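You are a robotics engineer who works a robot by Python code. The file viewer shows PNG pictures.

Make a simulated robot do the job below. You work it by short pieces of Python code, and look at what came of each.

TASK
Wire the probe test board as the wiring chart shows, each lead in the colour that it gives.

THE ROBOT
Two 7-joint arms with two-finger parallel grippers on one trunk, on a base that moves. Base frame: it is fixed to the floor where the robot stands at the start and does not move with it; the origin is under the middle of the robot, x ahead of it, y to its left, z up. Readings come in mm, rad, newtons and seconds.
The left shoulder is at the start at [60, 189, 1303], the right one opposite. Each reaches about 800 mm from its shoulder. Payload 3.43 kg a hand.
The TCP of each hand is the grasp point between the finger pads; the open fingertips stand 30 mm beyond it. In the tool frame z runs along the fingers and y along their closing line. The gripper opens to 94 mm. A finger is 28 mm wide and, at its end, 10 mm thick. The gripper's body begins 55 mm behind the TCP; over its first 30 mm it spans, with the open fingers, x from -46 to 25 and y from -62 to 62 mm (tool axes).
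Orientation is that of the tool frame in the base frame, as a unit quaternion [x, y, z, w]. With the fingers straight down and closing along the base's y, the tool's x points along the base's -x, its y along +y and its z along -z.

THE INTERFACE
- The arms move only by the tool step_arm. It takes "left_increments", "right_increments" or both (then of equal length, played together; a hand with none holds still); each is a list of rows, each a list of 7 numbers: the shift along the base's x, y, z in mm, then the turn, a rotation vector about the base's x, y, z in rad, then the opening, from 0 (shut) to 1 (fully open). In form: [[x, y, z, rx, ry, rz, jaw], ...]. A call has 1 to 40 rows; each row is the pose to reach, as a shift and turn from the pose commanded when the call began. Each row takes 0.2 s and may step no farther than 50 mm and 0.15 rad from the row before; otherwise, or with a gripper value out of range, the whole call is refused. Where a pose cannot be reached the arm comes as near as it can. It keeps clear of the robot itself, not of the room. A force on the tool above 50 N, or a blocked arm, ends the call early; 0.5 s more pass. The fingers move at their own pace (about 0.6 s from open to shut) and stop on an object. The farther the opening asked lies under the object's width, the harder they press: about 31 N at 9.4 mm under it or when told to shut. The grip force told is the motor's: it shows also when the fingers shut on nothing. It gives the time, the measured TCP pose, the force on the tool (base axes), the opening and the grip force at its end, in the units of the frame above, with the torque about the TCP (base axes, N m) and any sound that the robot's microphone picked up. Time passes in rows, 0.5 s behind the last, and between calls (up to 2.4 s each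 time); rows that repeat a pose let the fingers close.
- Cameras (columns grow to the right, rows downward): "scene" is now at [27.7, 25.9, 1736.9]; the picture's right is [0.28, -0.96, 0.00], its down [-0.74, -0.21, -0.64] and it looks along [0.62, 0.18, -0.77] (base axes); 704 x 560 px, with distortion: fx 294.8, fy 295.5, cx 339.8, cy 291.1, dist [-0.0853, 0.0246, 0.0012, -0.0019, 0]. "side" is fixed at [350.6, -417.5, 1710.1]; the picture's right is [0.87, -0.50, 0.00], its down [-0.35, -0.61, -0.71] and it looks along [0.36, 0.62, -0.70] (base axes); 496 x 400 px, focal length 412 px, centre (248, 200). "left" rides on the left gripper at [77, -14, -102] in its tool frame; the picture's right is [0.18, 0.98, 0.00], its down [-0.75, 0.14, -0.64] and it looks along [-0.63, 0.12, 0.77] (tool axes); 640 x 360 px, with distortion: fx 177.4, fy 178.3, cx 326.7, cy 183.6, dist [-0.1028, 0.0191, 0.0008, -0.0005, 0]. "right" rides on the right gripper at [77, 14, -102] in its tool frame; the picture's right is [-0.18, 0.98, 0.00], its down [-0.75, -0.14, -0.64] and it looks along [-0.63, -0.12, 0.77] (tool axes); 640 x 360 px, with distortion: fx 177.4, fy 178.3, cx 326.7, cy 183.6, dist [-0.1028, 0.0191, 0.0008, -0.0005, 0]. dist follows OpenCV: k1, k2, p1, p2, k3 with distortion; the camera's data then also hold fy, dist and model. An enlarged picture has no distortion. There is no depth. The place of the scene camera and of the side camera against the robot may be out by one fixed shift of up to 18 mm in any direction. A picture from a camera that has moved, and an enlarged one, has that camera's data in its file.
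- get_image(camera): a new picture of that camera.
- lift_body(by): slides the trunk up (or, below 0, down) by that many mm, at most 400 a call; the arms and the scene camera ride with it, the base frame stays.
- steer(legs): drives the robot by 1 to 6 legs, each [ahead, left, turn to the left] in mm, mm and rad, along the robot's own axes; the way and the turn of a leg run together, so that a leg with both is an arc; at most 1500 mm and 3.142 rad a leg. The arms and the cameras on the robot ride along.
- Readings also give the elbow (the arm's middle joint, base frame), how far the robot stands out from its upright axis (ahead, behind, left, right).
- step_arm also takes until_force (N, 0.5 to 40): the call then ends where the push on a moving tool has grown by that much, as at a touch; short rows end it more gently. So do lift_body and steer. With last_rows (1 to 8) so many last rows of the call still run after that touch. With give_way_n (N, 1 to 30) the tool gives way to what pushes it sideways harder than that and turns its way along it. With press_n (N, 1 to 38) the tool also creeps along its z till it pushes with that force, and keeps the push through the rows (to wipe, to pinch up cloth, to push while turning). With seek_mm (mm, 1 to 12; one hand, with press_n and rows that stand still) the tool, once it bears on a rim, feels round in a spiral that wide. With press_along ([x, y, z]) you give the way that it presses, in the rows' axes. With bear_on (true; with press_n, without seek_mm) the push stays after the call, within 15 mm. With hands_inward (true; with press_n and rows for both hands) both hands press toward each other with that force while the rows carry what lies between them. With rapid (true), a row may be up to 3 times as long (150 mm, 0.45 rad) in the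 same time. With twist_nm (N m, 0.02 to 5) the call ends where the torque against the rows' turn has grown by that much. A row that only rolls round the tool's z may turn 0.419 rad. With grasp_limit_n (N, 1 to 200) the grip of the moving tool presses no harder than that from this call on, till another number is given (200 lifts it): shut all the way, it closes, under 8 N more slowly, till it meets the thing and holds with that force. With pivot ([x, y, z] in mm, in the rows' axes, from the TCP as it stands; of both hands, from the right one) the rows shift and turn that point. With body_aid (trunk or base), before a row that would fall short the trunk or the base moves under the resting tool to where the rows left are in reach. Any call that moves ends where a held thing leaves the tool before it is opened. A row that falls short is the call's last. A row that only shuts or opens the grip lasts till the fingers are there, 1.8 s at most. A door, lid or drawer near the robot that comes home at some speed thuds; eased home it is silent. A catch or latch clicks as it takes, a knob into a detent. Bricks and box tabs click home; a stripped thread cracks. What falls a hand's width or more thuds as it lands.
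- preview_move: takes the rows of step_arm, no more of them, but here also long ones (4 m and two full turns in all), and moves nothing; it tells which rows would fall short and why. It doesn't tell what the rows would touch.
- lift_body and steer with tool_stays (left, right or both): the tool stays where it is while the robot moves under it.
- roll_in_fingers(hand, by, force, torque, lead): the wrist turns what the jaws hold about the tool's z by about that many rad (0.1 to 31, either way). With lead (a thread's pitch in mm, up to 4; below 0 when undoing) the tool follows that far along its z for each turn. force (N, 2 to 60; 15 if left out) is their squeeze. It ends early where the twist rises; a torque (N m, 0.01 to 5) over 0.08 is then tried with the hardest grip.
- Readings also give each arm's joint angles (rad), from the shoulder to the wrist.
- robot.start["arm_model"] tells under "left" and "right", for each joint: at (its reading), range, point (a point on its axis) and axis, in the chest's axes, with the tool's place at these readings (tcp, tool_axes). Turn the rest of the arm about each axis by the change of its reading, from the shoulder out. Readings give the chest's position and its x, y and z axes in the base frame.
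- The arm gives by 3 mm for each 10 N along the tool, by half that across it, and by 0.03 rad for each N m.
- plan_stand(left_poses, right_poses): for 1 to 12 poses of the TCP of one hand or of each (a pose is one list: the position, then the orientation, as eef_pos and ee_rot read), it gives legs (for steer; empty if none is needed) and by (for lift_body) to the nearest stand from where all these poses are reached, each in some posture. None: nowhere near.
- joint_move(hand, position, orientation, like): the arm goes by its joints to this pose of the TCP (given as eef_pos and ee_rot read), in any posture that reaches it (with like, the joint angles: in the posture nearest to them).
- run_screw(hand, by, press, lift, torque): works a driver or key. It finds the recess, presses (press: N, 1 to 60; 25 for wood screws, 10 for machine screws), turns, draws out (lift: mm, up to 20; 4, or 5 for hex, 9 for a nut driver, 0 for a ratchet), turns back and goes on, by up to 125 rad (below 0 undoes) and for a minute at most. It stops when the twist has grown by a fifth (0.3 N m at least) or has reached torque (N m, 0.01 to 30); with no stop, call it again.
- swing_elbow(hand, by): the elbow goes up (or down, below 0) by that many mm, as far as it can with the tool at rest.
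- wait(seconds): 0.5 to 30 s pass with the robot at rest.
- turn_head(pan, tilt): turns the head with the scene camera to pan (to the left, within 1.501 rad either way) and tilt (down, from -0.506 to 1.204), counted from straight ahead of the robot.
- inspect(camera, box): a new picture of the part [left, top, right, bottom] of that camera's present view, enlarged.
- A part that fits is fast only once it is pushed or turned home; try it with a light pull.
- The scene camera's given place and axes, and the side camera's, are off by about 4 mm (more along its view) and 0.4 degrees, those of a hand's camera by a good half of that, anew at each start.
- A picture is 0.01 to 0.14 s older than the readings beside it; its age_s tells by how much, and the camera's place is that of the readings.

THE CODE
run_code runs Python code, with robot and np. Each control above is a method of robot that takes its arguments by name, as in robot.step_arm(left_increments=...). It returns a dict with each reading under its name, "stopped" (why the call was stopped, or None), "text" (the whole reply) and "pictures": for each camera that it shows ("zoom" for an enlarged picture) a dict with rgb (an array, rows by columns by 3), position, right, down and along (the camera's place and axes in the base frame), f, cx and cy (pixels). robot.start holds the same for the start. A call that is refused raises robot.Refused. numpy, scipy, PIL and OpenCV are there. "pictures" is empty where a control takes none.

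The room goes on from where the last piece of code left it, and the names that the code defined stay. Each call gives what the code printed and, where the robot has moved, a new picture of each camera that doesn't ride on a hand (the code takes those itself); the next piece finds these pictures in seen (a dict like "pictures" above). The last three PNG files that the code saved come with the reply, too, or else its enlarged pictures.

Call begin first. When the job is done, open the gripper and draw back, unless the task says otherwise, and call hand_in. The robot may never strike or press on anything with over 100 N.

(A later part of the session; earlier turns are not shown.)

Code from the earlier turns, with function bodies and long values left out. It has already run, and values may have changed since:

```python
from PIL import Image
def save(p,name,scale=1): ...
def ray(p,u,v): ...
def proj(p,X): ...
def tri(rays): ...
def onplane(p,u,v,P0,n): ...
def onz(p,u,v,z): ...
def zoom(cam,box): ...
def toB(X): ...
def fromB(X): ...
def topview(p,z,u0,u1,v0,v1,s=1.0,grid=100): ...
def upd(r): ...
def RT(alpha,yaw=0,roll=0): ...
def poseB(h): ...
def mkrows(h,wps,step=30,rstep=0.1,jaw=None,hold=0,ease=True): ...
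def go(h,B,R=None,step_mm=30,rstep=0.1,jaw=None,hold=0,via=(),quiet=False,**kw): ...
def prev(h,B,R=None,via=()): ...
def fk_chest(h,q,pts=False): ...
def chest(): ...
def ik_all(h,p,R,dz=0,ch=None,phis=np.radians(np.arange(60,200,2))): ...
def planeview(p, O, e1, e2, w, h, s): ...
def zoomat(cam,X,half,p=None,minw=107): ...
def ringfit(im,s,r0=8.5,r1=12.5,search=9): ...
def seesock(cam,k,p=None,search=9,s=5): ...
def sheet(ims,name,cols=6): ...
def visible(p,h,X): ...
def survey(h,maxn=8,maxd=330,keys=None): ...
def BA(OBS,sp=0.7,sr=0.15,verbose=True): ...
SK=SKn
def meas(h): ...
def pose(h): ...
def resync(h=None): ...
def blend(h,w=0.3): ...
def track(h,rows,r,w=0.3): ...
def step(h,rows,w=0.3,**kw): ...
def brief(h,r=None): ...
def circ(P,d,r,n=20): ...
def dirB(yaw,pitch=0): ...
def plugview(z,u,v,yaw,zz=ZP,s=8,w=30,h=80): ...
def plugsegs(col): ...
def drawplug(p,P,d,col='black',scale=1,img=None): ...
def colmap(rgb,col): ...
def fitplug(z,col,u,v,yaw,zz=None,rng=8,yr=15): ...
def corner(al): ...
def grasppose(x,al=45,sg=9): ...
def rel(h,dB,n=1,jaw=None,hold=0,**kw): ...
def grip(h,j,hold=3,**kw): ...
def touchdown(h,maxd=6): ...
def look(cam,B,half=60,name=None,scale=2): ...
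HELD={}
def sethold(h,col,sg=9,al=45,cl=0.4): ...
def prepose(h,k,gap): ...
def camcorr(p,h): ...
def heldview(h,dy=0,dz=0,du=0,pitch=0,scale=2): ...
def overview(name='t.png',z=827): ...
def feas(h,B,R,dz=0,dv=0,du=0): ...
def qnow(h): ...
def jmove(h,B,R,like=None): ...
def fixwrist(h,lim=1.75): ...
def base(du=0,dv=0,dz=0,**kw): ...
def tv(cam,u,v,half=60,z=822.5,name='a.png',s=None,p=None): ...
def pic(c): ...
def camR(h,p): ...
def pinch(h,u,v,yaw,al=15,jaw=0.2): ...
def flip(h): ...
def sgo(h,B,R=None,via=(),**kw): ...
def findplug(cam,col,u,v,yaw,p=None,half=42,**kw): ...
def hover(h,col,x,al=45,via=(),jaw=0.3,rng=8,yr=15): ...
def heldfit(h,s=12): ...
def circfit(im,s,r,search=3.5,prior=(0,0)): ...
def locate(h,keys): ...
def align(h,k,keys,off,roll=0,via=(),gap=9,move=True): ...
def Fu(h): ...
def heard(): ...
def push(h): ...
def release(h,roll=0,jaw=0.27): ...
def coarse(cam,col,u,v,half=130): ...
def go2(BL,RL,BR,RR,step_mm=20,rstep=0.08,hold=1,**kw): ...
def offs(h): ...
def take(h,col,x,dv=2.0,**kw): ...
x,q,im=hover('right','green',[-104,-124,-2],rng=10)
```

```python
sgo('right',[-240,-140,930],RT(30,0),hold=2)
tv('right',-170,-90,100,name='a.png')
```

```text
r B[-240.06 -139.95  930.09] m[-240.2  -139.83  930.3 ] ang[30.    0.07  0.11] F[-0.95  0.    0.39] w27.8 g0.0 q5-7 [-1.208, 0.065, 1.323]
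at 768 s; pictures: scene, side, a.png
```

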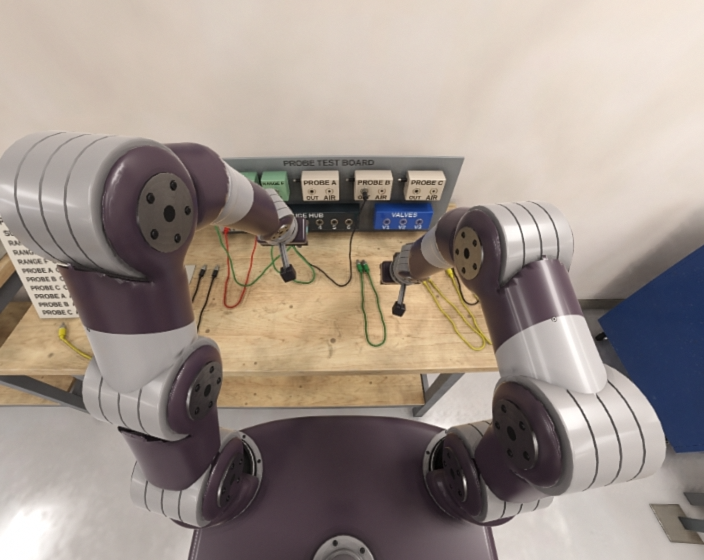

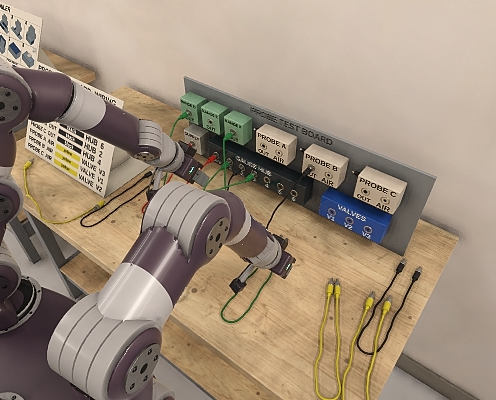

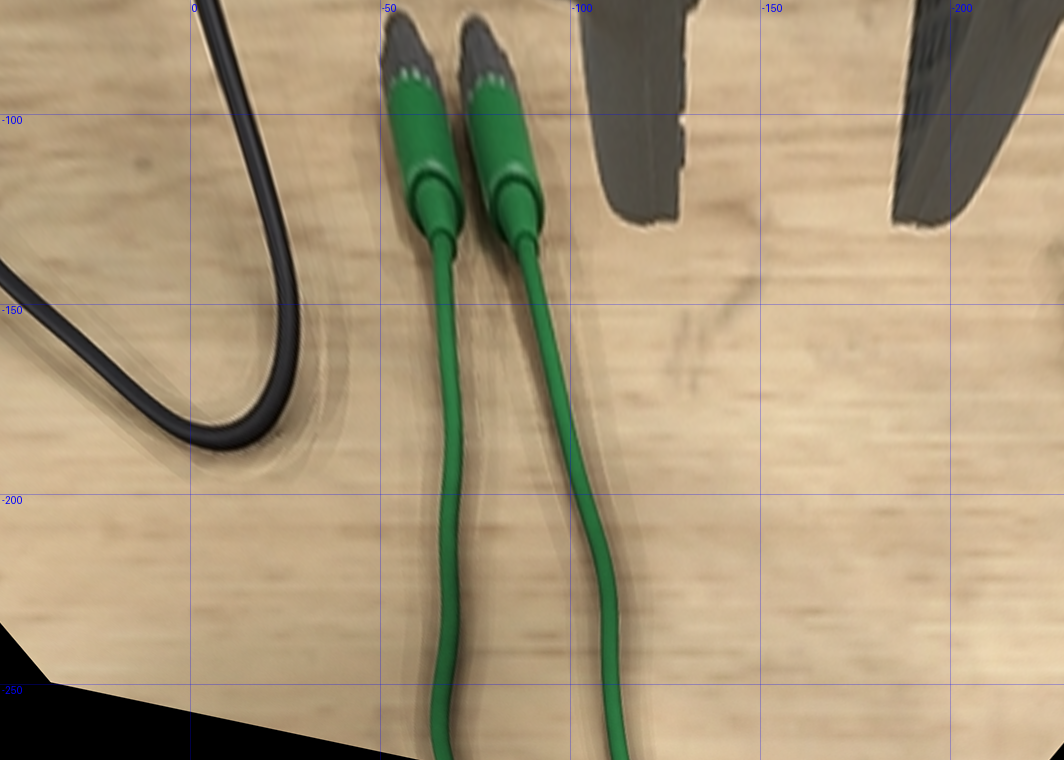

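```python
x,q,im=hover('right','green',[-108,-82,12],rng=4,jaw=0.22)
x2,q2,im2=findplug('right','green',-108,-62,9,rng=4,yr=10)
sheet([im,im2],'a.png',cols=2)
xr=x
```

```text
r B[-116.67  -83.58  911.03] m[-116.79  -82.99  911.3 ] ang[44.9  12.   -0.03] F[ 0.56 -0.03 -0.43] w20.9 g0.0 q5-7 [-1.272, -0.023, 1.246]
  find right green [-120.6   -83.22   12.64] 0.93
  find right green [-119.26  -62.98   10.96] 0.93
at 770 s; pictures: scene, side, a.png
```

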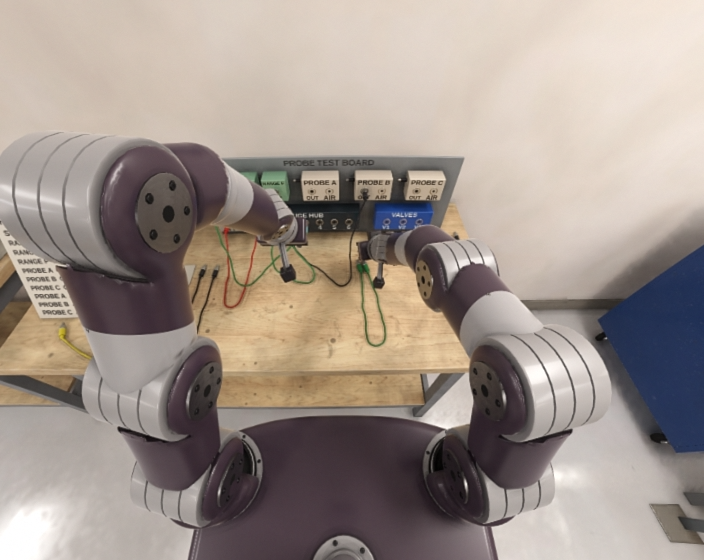

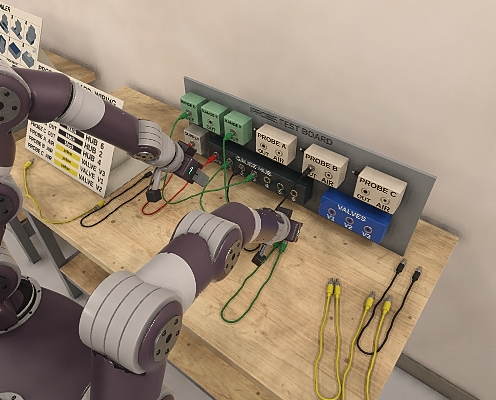

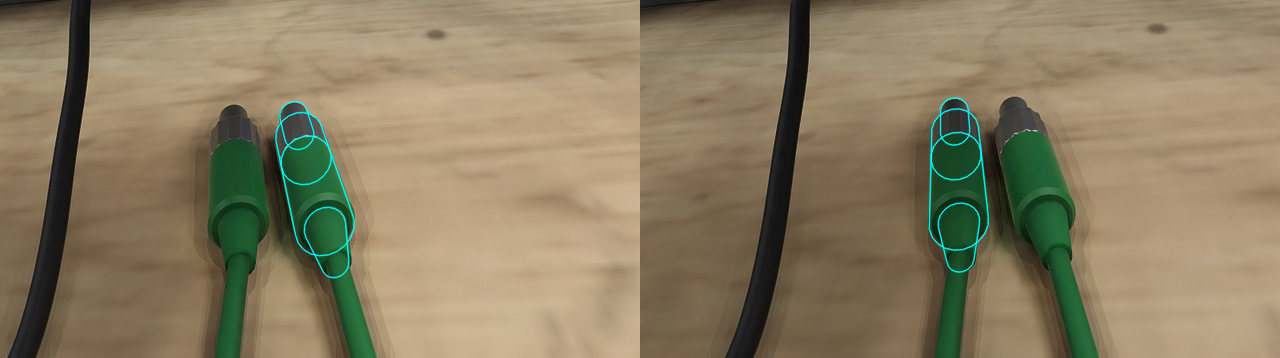

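```python
grip('right',0.18,2)
try:
    v=take('right','green',xr,dv=-1.7,jaw=0.18)
    Image.fromarray(v).save('a.png')
except Exception as e:
    print('EXC',e)
look('right',toB(pose('right')[0])+[10,0,-25],45,name='b.png')
```

```text
r B[-134.66  -86.4   862.  ] m[-134.66  -86.4   862.  ] ang[45.18 12.4  -0.3 ] F[-0.18  0.08  0.6 ] w16.8 g0.0 q5-7 [-1.232, -0.035, 1.194] STOP:stopped in row 5 (right hand): the force on the tool changed by as much as was asked; the commanded pose now lies on the row's line, as far along as the tool got
EXC touched something on the way down
at 774 s; pictures: scene, side, b.png
```

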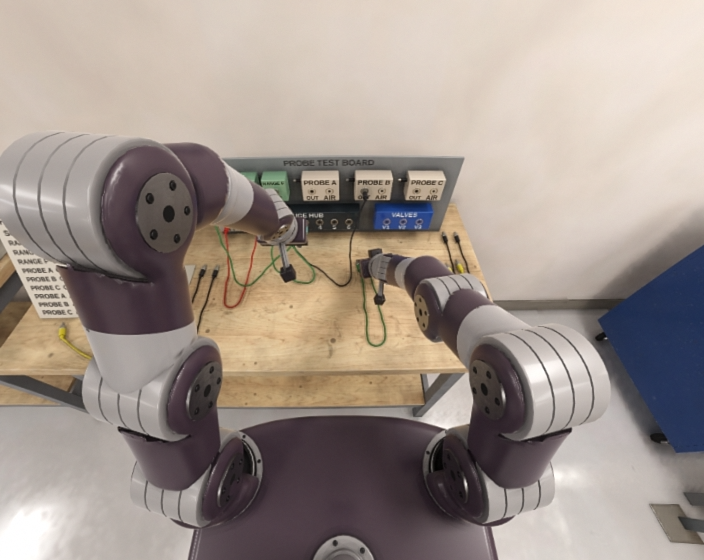

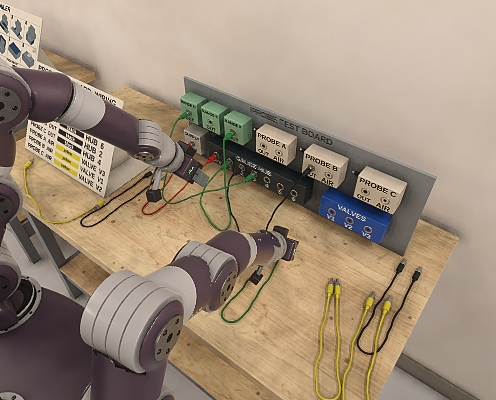

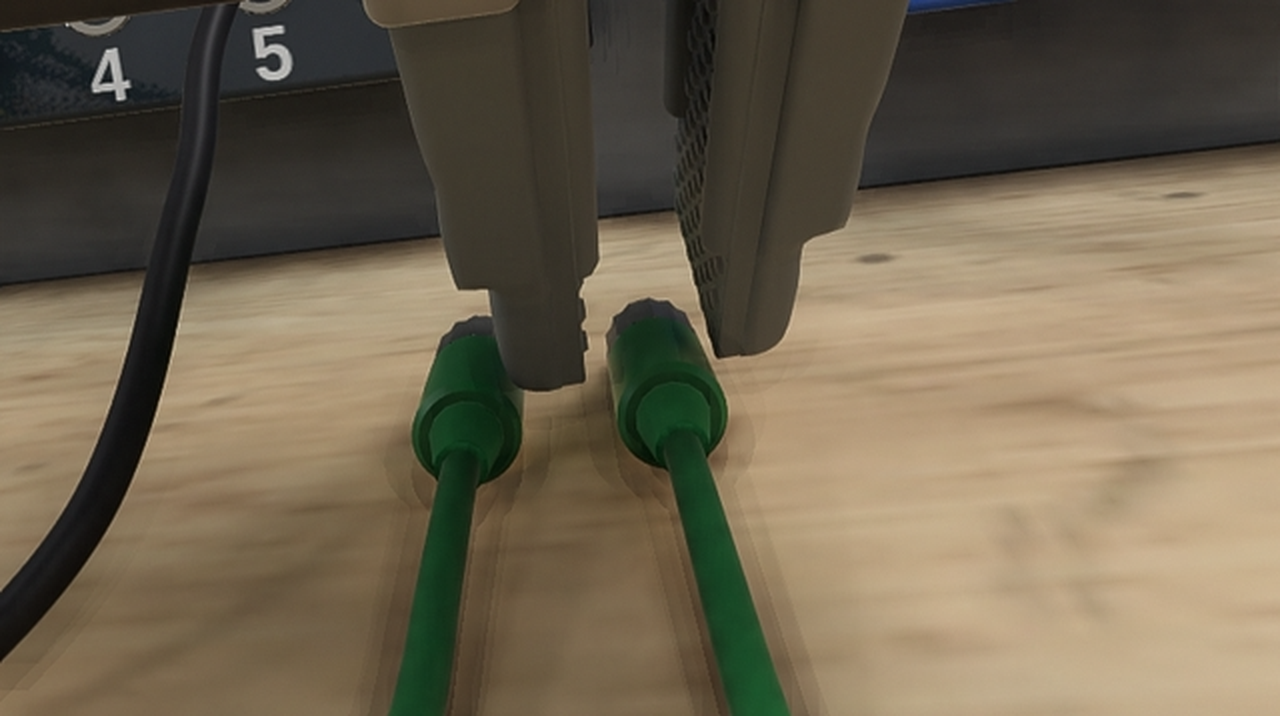

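```python
def take2(h,col,zt,al=45,lift=40):
    for i in range(3):
        z=toB(pose(h)[0])[2]
        r=touchdown(h,z-zt+4); dz=toB(pose(h)[0])[2]-zt; print('  touch',bool(r['stopped']),round(dz,1))
        if dz<2.6: break
    else: raise Exception('touch too high')
    rel(h,[0,0,0.4]); grip(h,0); sethold(h,col,al=al)
    rel(h,[0,0,lift],max(2,int(lift/12)),hold=1); brief(h)
    off,v=heldfit(h); HELD[h]['off']=off; return v
try:
    v=take2('right','green',grasppose(xr)[2])
    Image.fromarray(v).save('a.png')
except Exception as e:
    print('EXC',e)
look('right',toB(pose('right')[0])+[10,0,-25],45,name='b.png')
```

```text
touch True -0.3
r B[-134.41  -87.01  891.12] m[-134.17  -87.04  891.8 ] ang[45.18 12.4  -0.3 ] F[-0.15 -0.37 -0.3 ] w13.2 g31.1 q5-7 [-1.222, -0.035, 1.183]
  heldfit dv -2.00 dz 0.75 sc 4.9
at 781 s; pictures: scene, side, a.png, b.png
```

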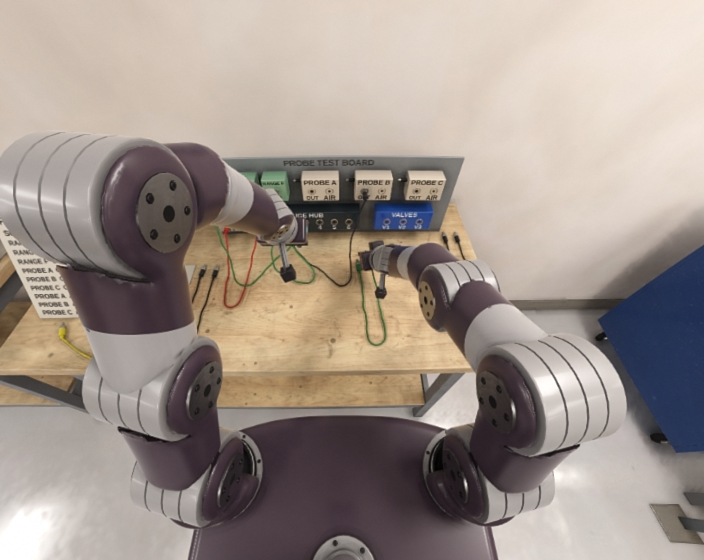

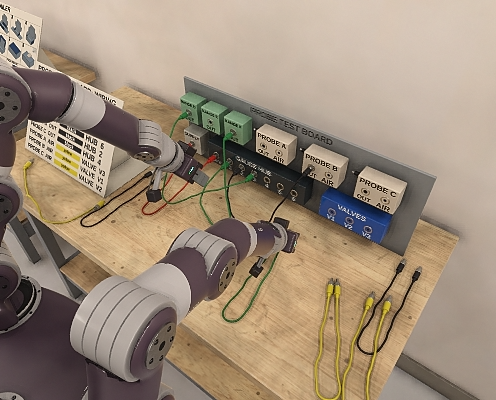

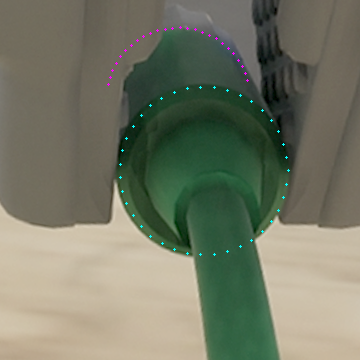

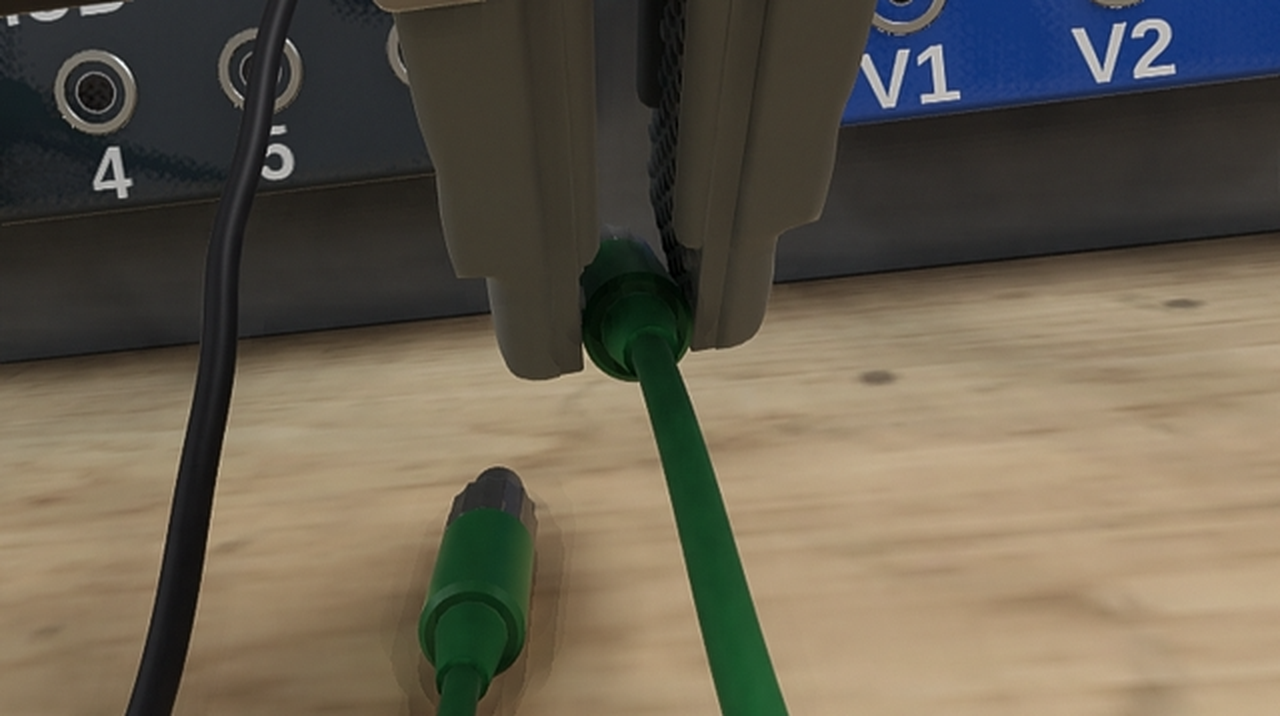

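```python
sgo('right',[-135,-265,905],RT(45,0),step_mm=20,hold=3)
robot.wait(seconds=3)
overview()
c=coarse('scene','green',-120,-90)
```

```text
r B[-135.5  -265.45  904.85] m[-136.65 -266.5   904.5 ] ang[44.99  0.08  0.16] F[ 0.08 -0.26 -0.33] w13.2 g30.3 q5-7 [-1.253, -0.157, 1.112]
  coarse [-106.3   -63.93   15.  ] 0.71
at 786 s; pictures: scene, side, t.png
```

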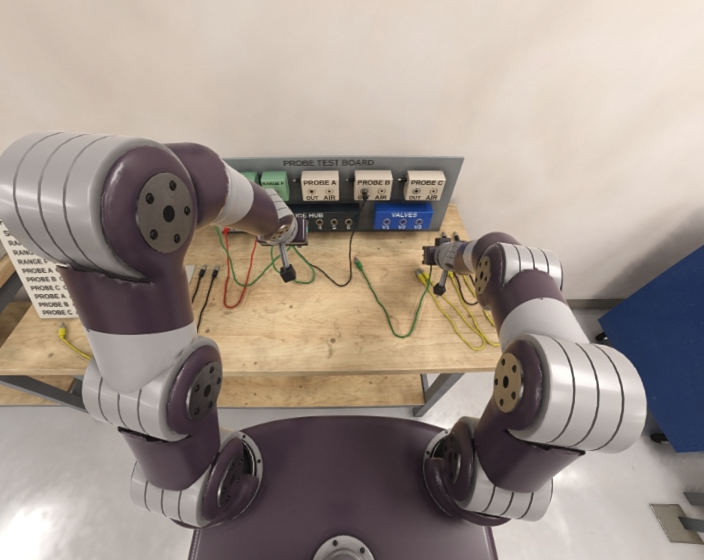

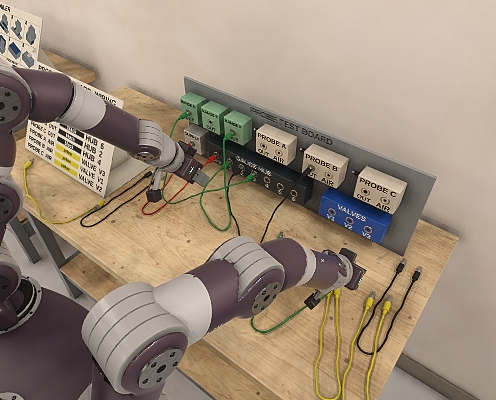

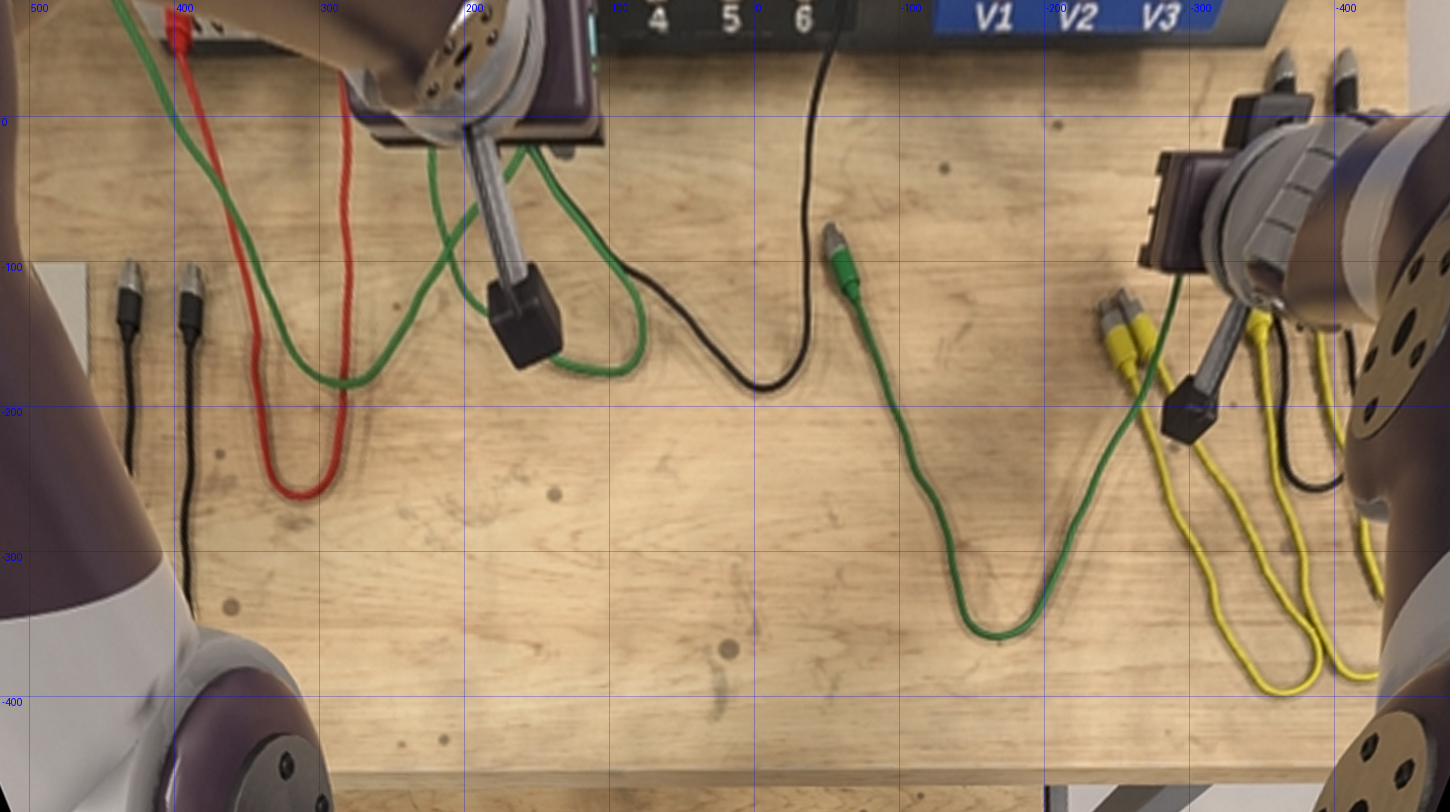

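```python
x,q,im=hover('left','green',[-114,-66,22],via=[([-200,-40,980],RT(40,10))],rng=8)
Image.fromarray(im).save('a.png'); xl=x
```

```text
l B[-122.09  -69.91  911.27] m[-121.91  -71.34  912.1 ] ang[45.01 22.01  0.03] F[-0.01  0.06 -0.19] w28.3 g0.0 q5-7 [-1.145, 0.726, 1.881]
  find left green [-104.1   -57.81   21.4 ] 0.9
at 789 s; pictures: scene, side, a.png
```

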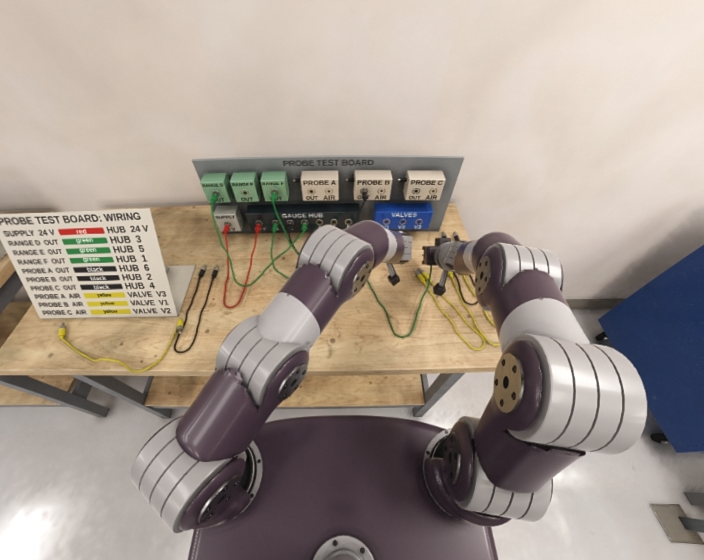

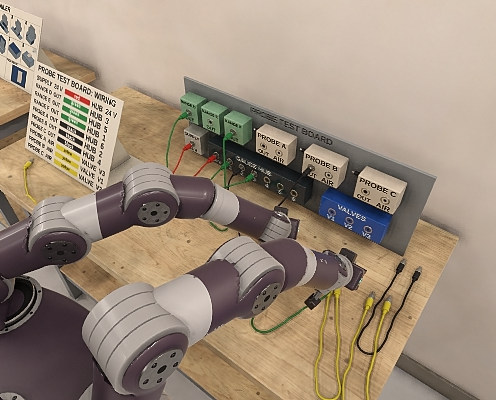

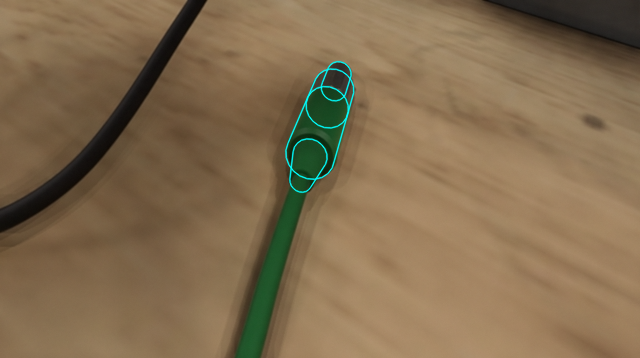

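```python
try:
    v=take('left','green',xl,dv=1.0,jaw=0.26)
    Image.fromarray(v).save('a.png')
except Exception as e:
    print('EXC',e)
look('left',toB(pose('left')[0])+[10,0,-25],45,name='b.png')
```

```text
touch True 0.2
l B[-116.62  -62.32  891.19] m[-116.95  -62.25  890.6 ] ang[44.82 21.5  -0.09] F[-0.53 -0.75 -0.3 ] w13.5 g30.9 q5-7 [-1.185, 0.689, 1.913]
  heldfit dv -0.45 dz 0.25 sc 4.7
at 797 s; pictures: scene, side, a.png, b.png
```

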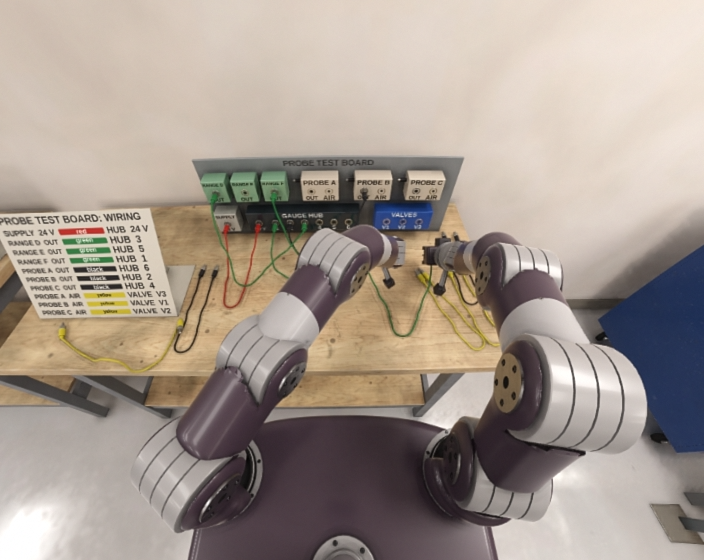

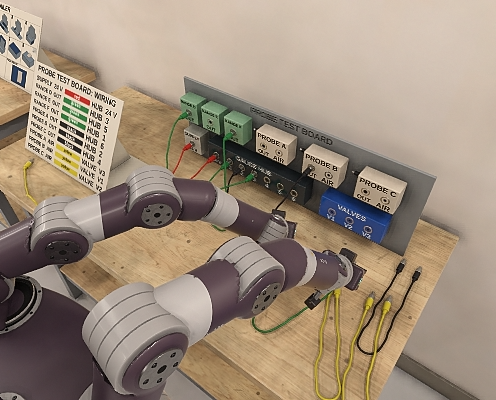

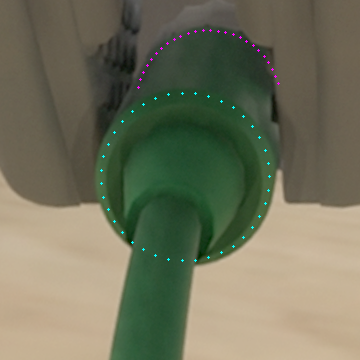

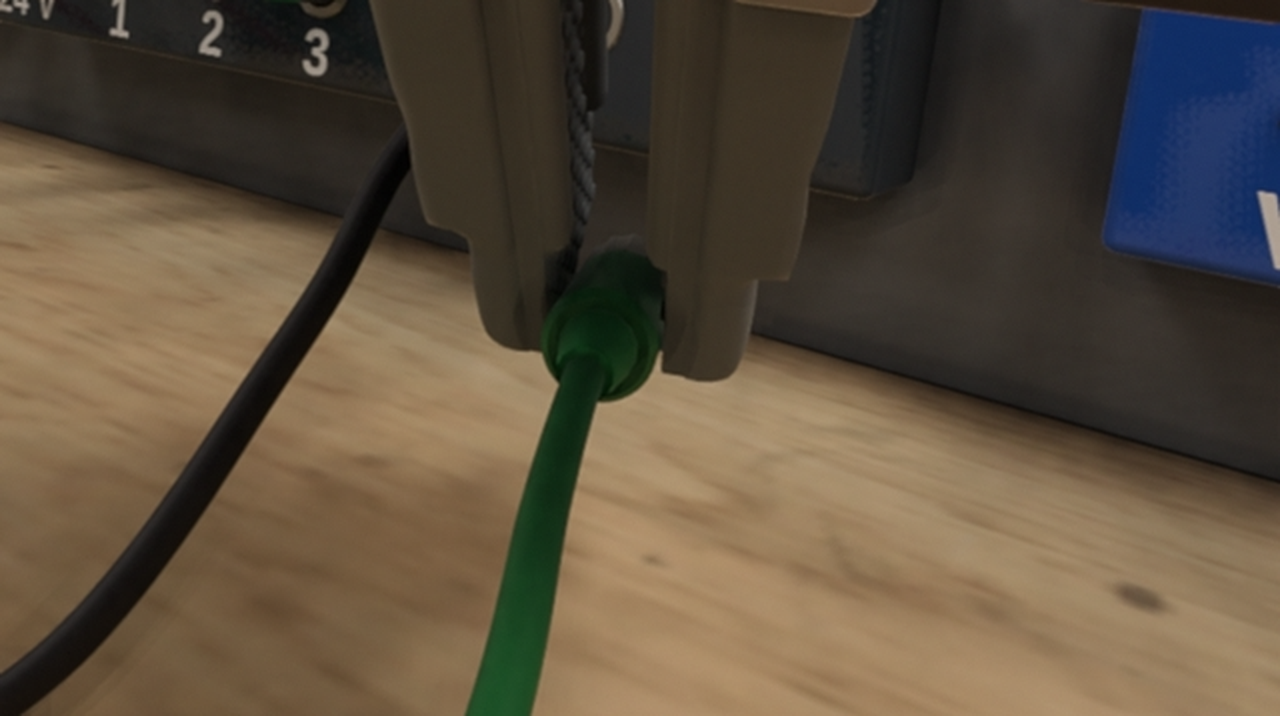

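```python
go2([-200,-50,1030],RT(45,5),[-200,-255,1020],RT(45,0))
go2([-180,240,1065],RT(45,0),[-180,15,1030],RT(45,0))
print(feas('left',[-50,268,1044],RT(45)),feas('right',[-50,15,930],RT(45)))
look('scene',[-60,120,930],280,name='a.png')
```

```text
l B[-200.01  -49.95 1030.48] m[-200.04  -49.85 1031.6 ] ang[45.06  4.95  0.04] F[-0.59  0.14 -0.4 ] w13.5 g30.9 q5-7 [-1.398, 0.499, 1.932]
r B[-199.83 -255.54 1019.91] m[-199.43 -256.79 1019.7 ] ang[44.99  0.08  0.16] F[-0.12 -0.82 -0.1 ] w13.2 g31.1 q5-7 [-1.36, -0.155, 1.216]
l B[-179.89  239.86 1064.85] m[-179.65  239.54 1064.5 ] ang[44.98 -0.01 -0.06] F[ 0.34  0.29 -0.2 ] w13.4 g30.9 q5-7 [-2.388, -0.143, 2.299]
r B[-180.28   14.6  1030.24] m[-180.93   13.68 1030.8 ] ang[44.93 -0.    0.06] F[ 0.05 -0.13 -0.6 ] w13.2 g31.5 q5-7 [-1.082, 0.393, 1.426]
(102, 124) (112, 130)
at 804 s; pictures: scene, side, a.png
```

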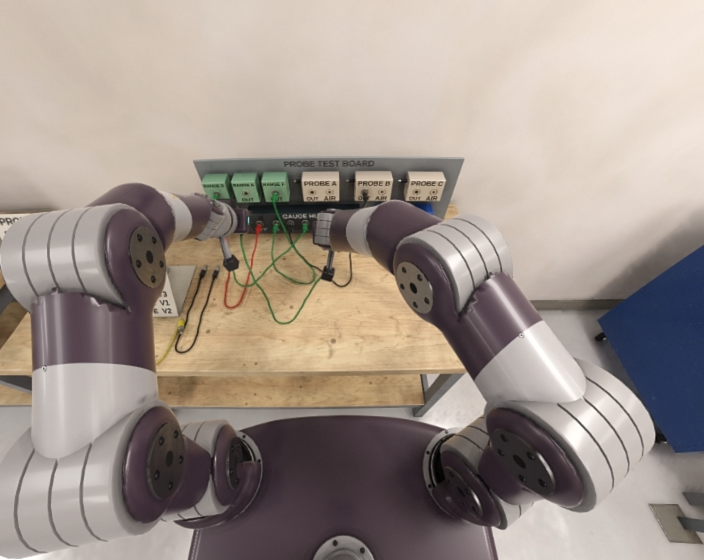

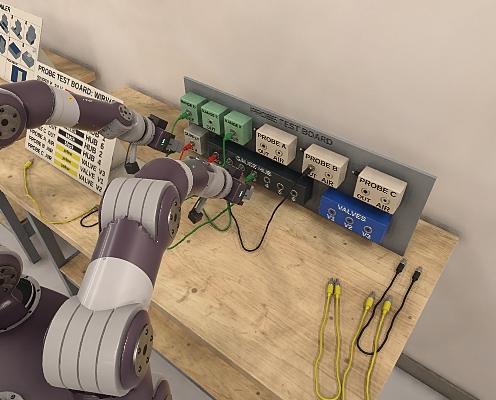

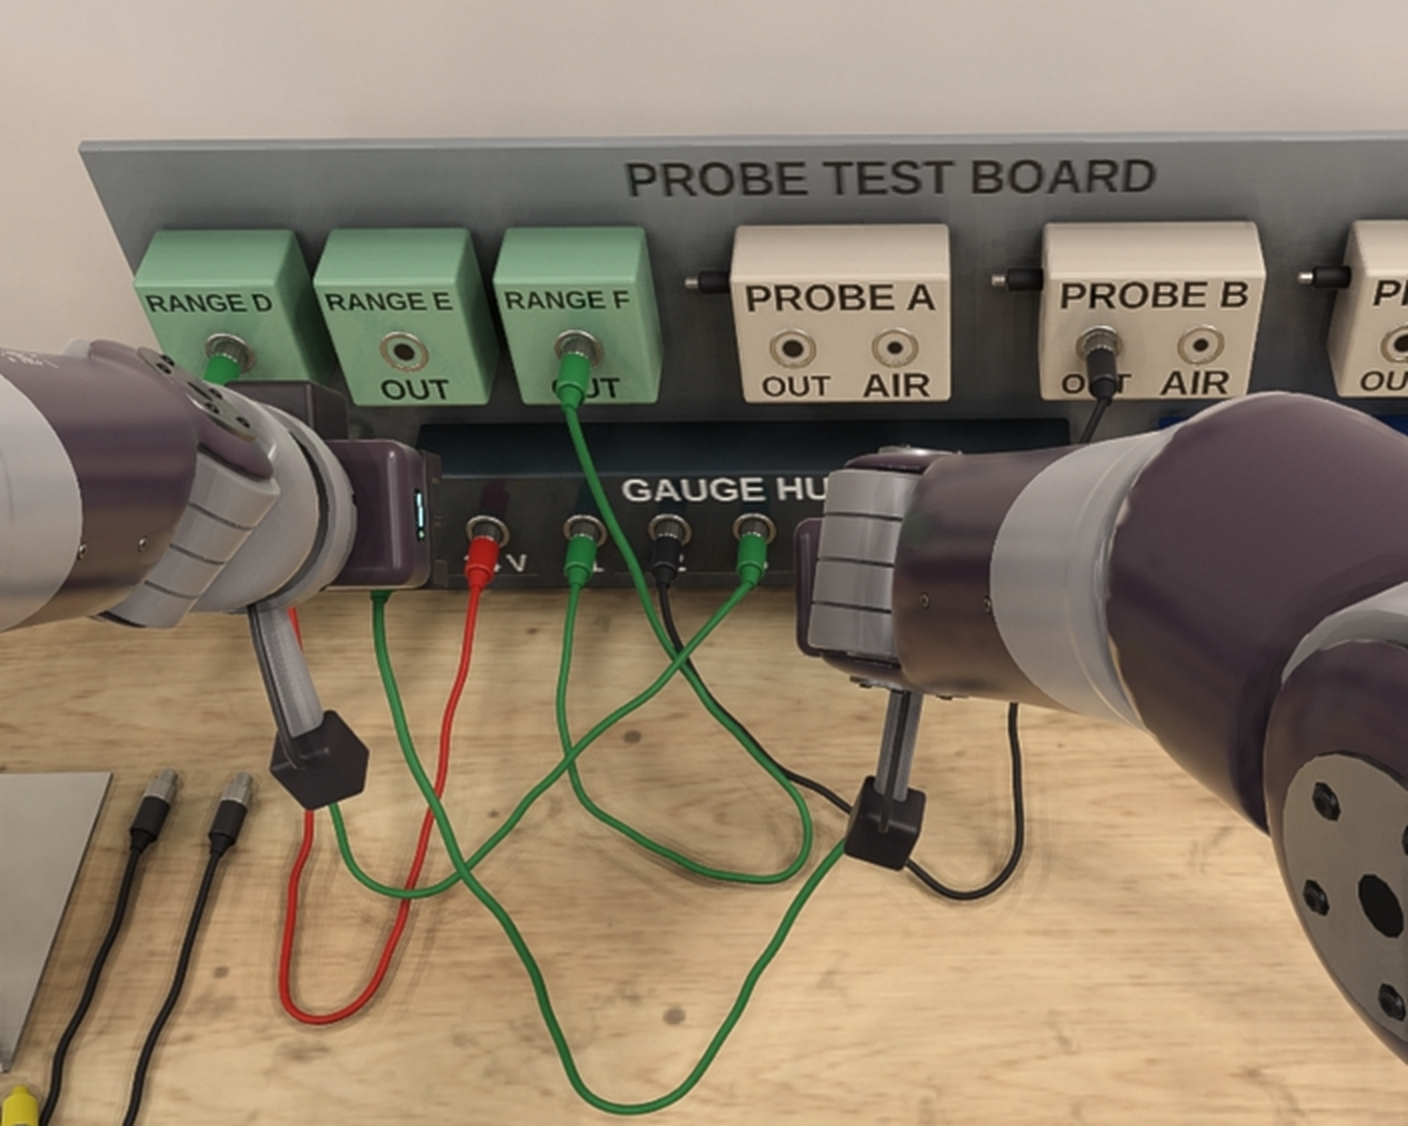

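```python
v=heldfit('right')[1]
ims=align('right','H5',['H3','H4','H6'],offs('right'))
sheet(list(ims)+[v],'a.png',cols=4)
look('right',SK['H5']+[-20,0,0],60,name='b.png')
```

```text
heldfit dv -2.00 dz 0.75 sc 5.2
r B[-50.82  16.77 928.51] m[-51.19  16.35 929.2 ] ang[44.97  0.    0.05] F[ 0.4  -0.42  0.  ] w13.2 g31.3 q5-7 [-0.908, 0.347, 1.166]
  locate [-48.73  15.97 928.28] est [-50.82  16.77 928.51] {'H3': 0.08, 'H4': 0.04, 'H6': 0.09}
  err [-1.86  0.94  0.06] ang [-0.11 -0.16  0.02]
  locate [-48.87  16.74 928.13] est [-50.44  17.   928.46] {'H3': 0.09, 'H4': 0.1, 'H6': 0.2}
  err [-1.76  0.24  0.14] ang [-0.23 -0.05  0.15]
at 808 s; pictures: scene, side, a.png, b.png
```

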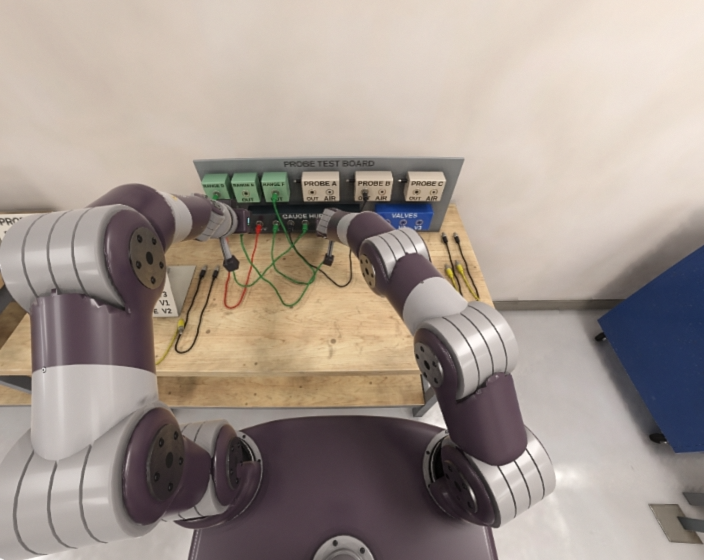

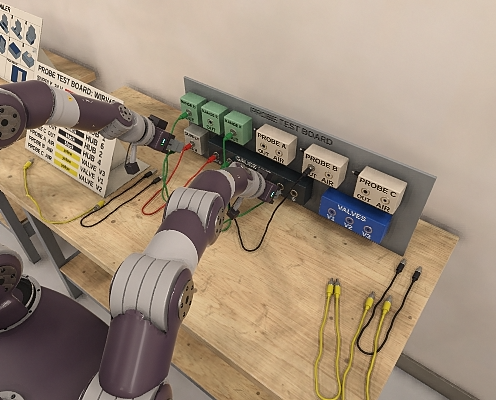

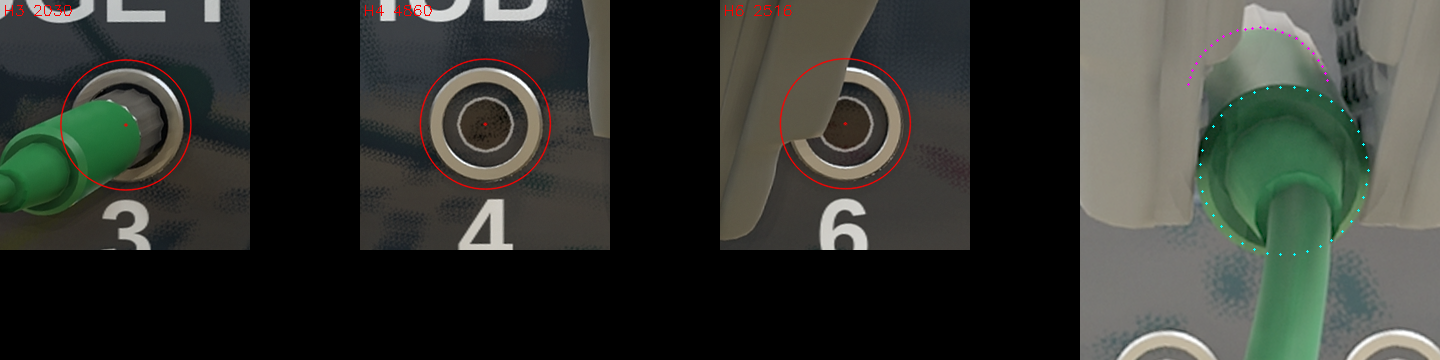

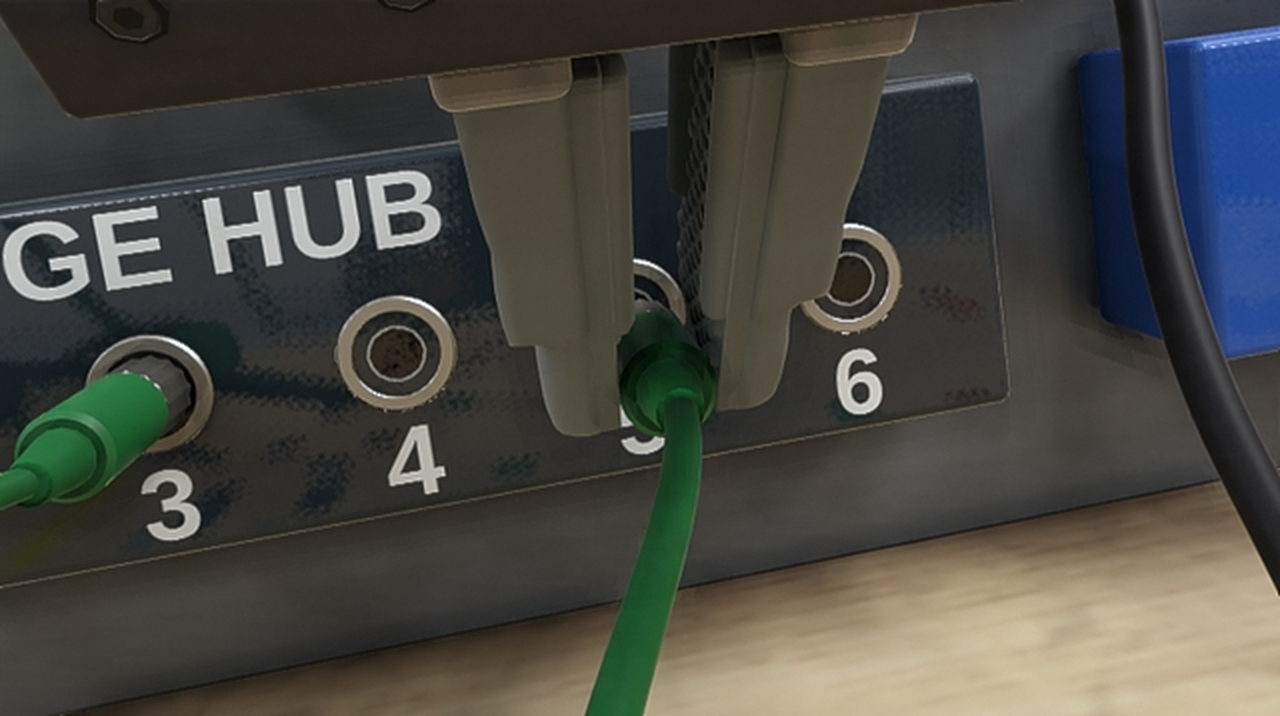

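```python
ok=push('right')
if ok:
    release('right')
    v=heldfit('left')[1]
    ims=align('left','E',['D','F','Ao'],offs('left'))
    sheet(list(ims)+[v],'a.png',cols=4)
    look('left',SK['E']+[-20,0,0],60,name='b.png')
```

```text
in 1.5 [-0.68  0.62 -0.76] []
  in 3.5 [-2.69  0.49 -0.28] []
  in 6.0 [-4.12  0.19 -0.02] []
  in 8.5 [-7.13  0.39  1.14] []
  ! right off by [-5.1   0.73 -0.06] [0.02 0.48 0.05]
  in 11.0 [-11.18   0.14   0.78] []
  in 13.5 [-8.4   0.11  1.07] ['heard: snap']
  in 16.0 [-13.41   0.23   0.83] []
  relaxed [-1.    0.36 -0.2 ]
  ! right off by [ 6.04 -0.36 -0.5 ] [ 0.08 -0.69  0.1 ]
  pull [ 4.27  0.73 -0.16] []
  locate [-31.22  17.05 928.85] est [-34.09  17.37 928.  ] {'H3': 0.07, 'H4': 0.04, 'H6': 0.1}
  seated offset [ 0.23 -2.22  0.08] heldfit [ 0.   -2.    0.75] snap True
r B[-108.37   17.09  999.46] m[-108.81   17.09  999.7 ] ang[45.07  0.07  0.18] F[ 0.02  0.32 -0.4 ] w25.4 g0.0 q5-7 [-0.981, 0.368, 1.272]
  heldfit dv -0.60 dz 0.25 sc 5.0
l B[ -47.85  267.99 1043.56] m[ -48.1   267.45 1043.2 ] ang[44.98 -0.01 -0.06] F[ 0.37  0.14 -0.39] w13.4 g30.9 q5-7 [-2.697, -0.265, 2.601]
  locate [ -47.89  266.54 1043.23] est [ -47.85  267.99 1043.56] {'D': 0.11, 'F': 0.2, 'Ao': 0.15}
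  err [0.22 1.76 0.6 ] ang [ 0.13 -0.16  0.03]
  locate [ -47.92  268.38 1044.34] est [ -47.91  269.96 1044.11] {'D': 0.13, 'F': 0.17, 'Ao': 0.17}
  err [ 0.22 -0.08 -0.57] ang [ 0.1  -0.08  0.04]
  locate [ -47.95  268.4  1044.1 ] est [ -47.95  270.05 1043.62] {'D': 0.13, 'F': 0.15, 'Ao': 0.16}
  err [ 0.26 -0.1  -0.3 ] ang [ 0.1  -0.11  0.05]
at 830 s; pictures: scene, side, a.png, b.png
```

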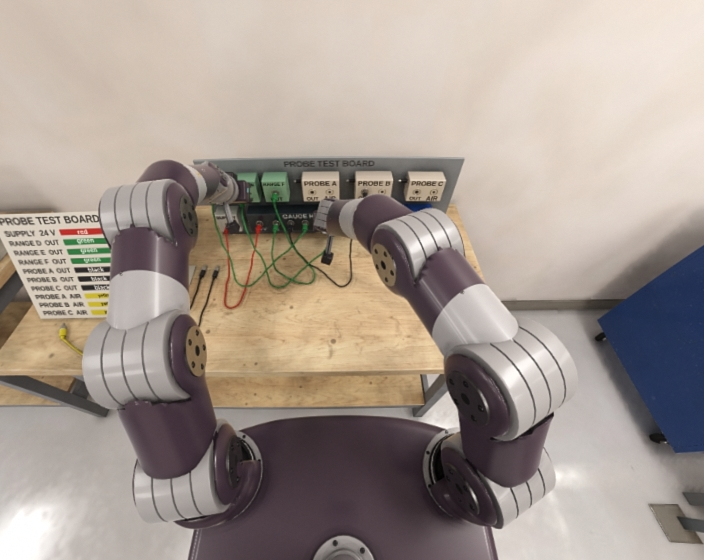

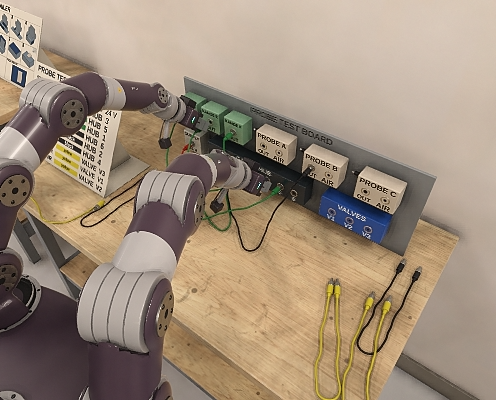

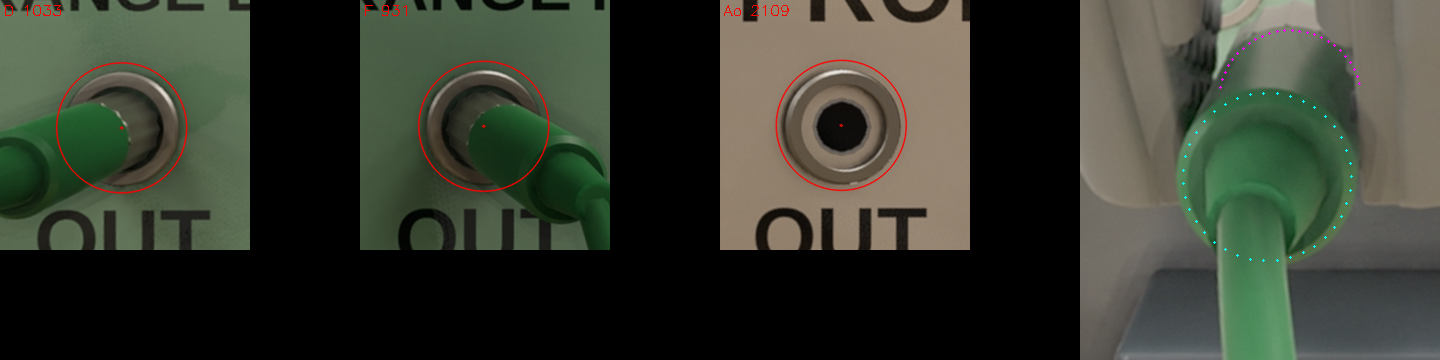

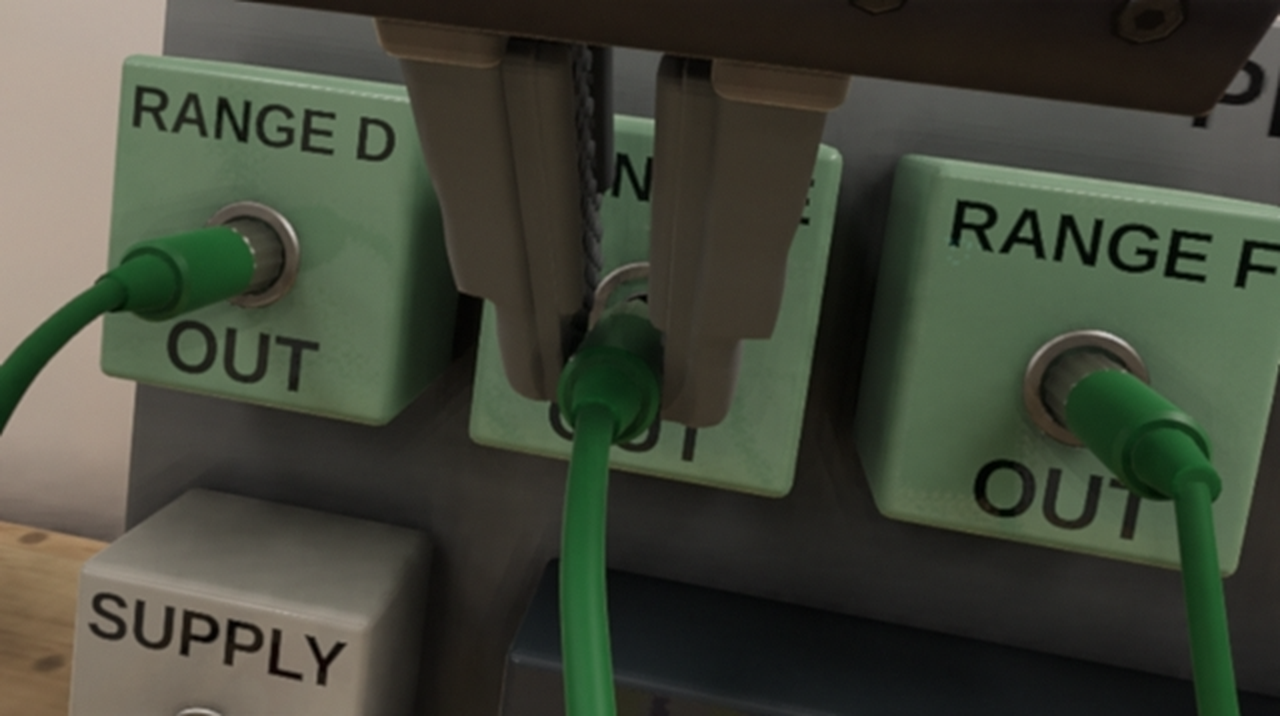

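```python
print(prev('left',toB(pose('left')[0])+[28,0,0],RT(45))[:200])
ok=push('left')
if ok:
    release('left')
    sgo('right',[-220,-100,1050],RT(35,0))
    sgo('left',[-220,260,1100],RT(35,0))
    look('scene',[-60,60,930],330,name='a.png')
```

```text
every row is in reach
  in 1.5 [-0.59  0.44  0.38] []
  in 3.5 [-2.84  0.74  1.06] []
  in 6.0 [-4.67  1.06  0.72] []
  in 8.5 [-7.01  0.83  0.88] []
  in 11.0 [-10.18   0.87   1.45] []
  in 13.5 [-8.61  0.87  1.28] ['heard: snap']
  in 16.0 [-14.02  -0.75   1.52] []
  relaxed [-1.1   0.91  0.96]
  pull [3.98 1.04 1.05] []
  locate [ -28.02  268.48 1043.18] est [ -26.99  268.75 1042.7 ] {'D': 0.14, 'F': 0.23, 'Ao': 0.21}
  seated offset [-2.75 -0.69  1.27] heldfit [ 0.   -0.6   0.25] snap True
l B[-101.95  269.65 1114.25] m[-101.96  270.2  1115.  ] ang[45.09 -0.16 -0.23] F[-0.23 -0.55 -0.5 ] w25.2 g0.0 q5-7 [-2.704, -0.312, 2.594]
r B[-219.99 -100.37 1049.7 ] m[-219.96 -101.24 1049.  ] ang[34.99  0.08  0.06] F[ 0.35 -0.47  0.  ] w25.4 g0.1 q5-7 [-0.56, 0.251, 0.742]
l B[-220.59  259.82 1100.33] m[-221.97  259.38 1101.1 ] ang[35.02  0.04  0.06] F[-0.45 -0.57  0.1 ] w25.2 g0.1 q5-7 [-2.822, -0.346, 2.679]
at 852 s; pictures: scene, side, a.png
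```

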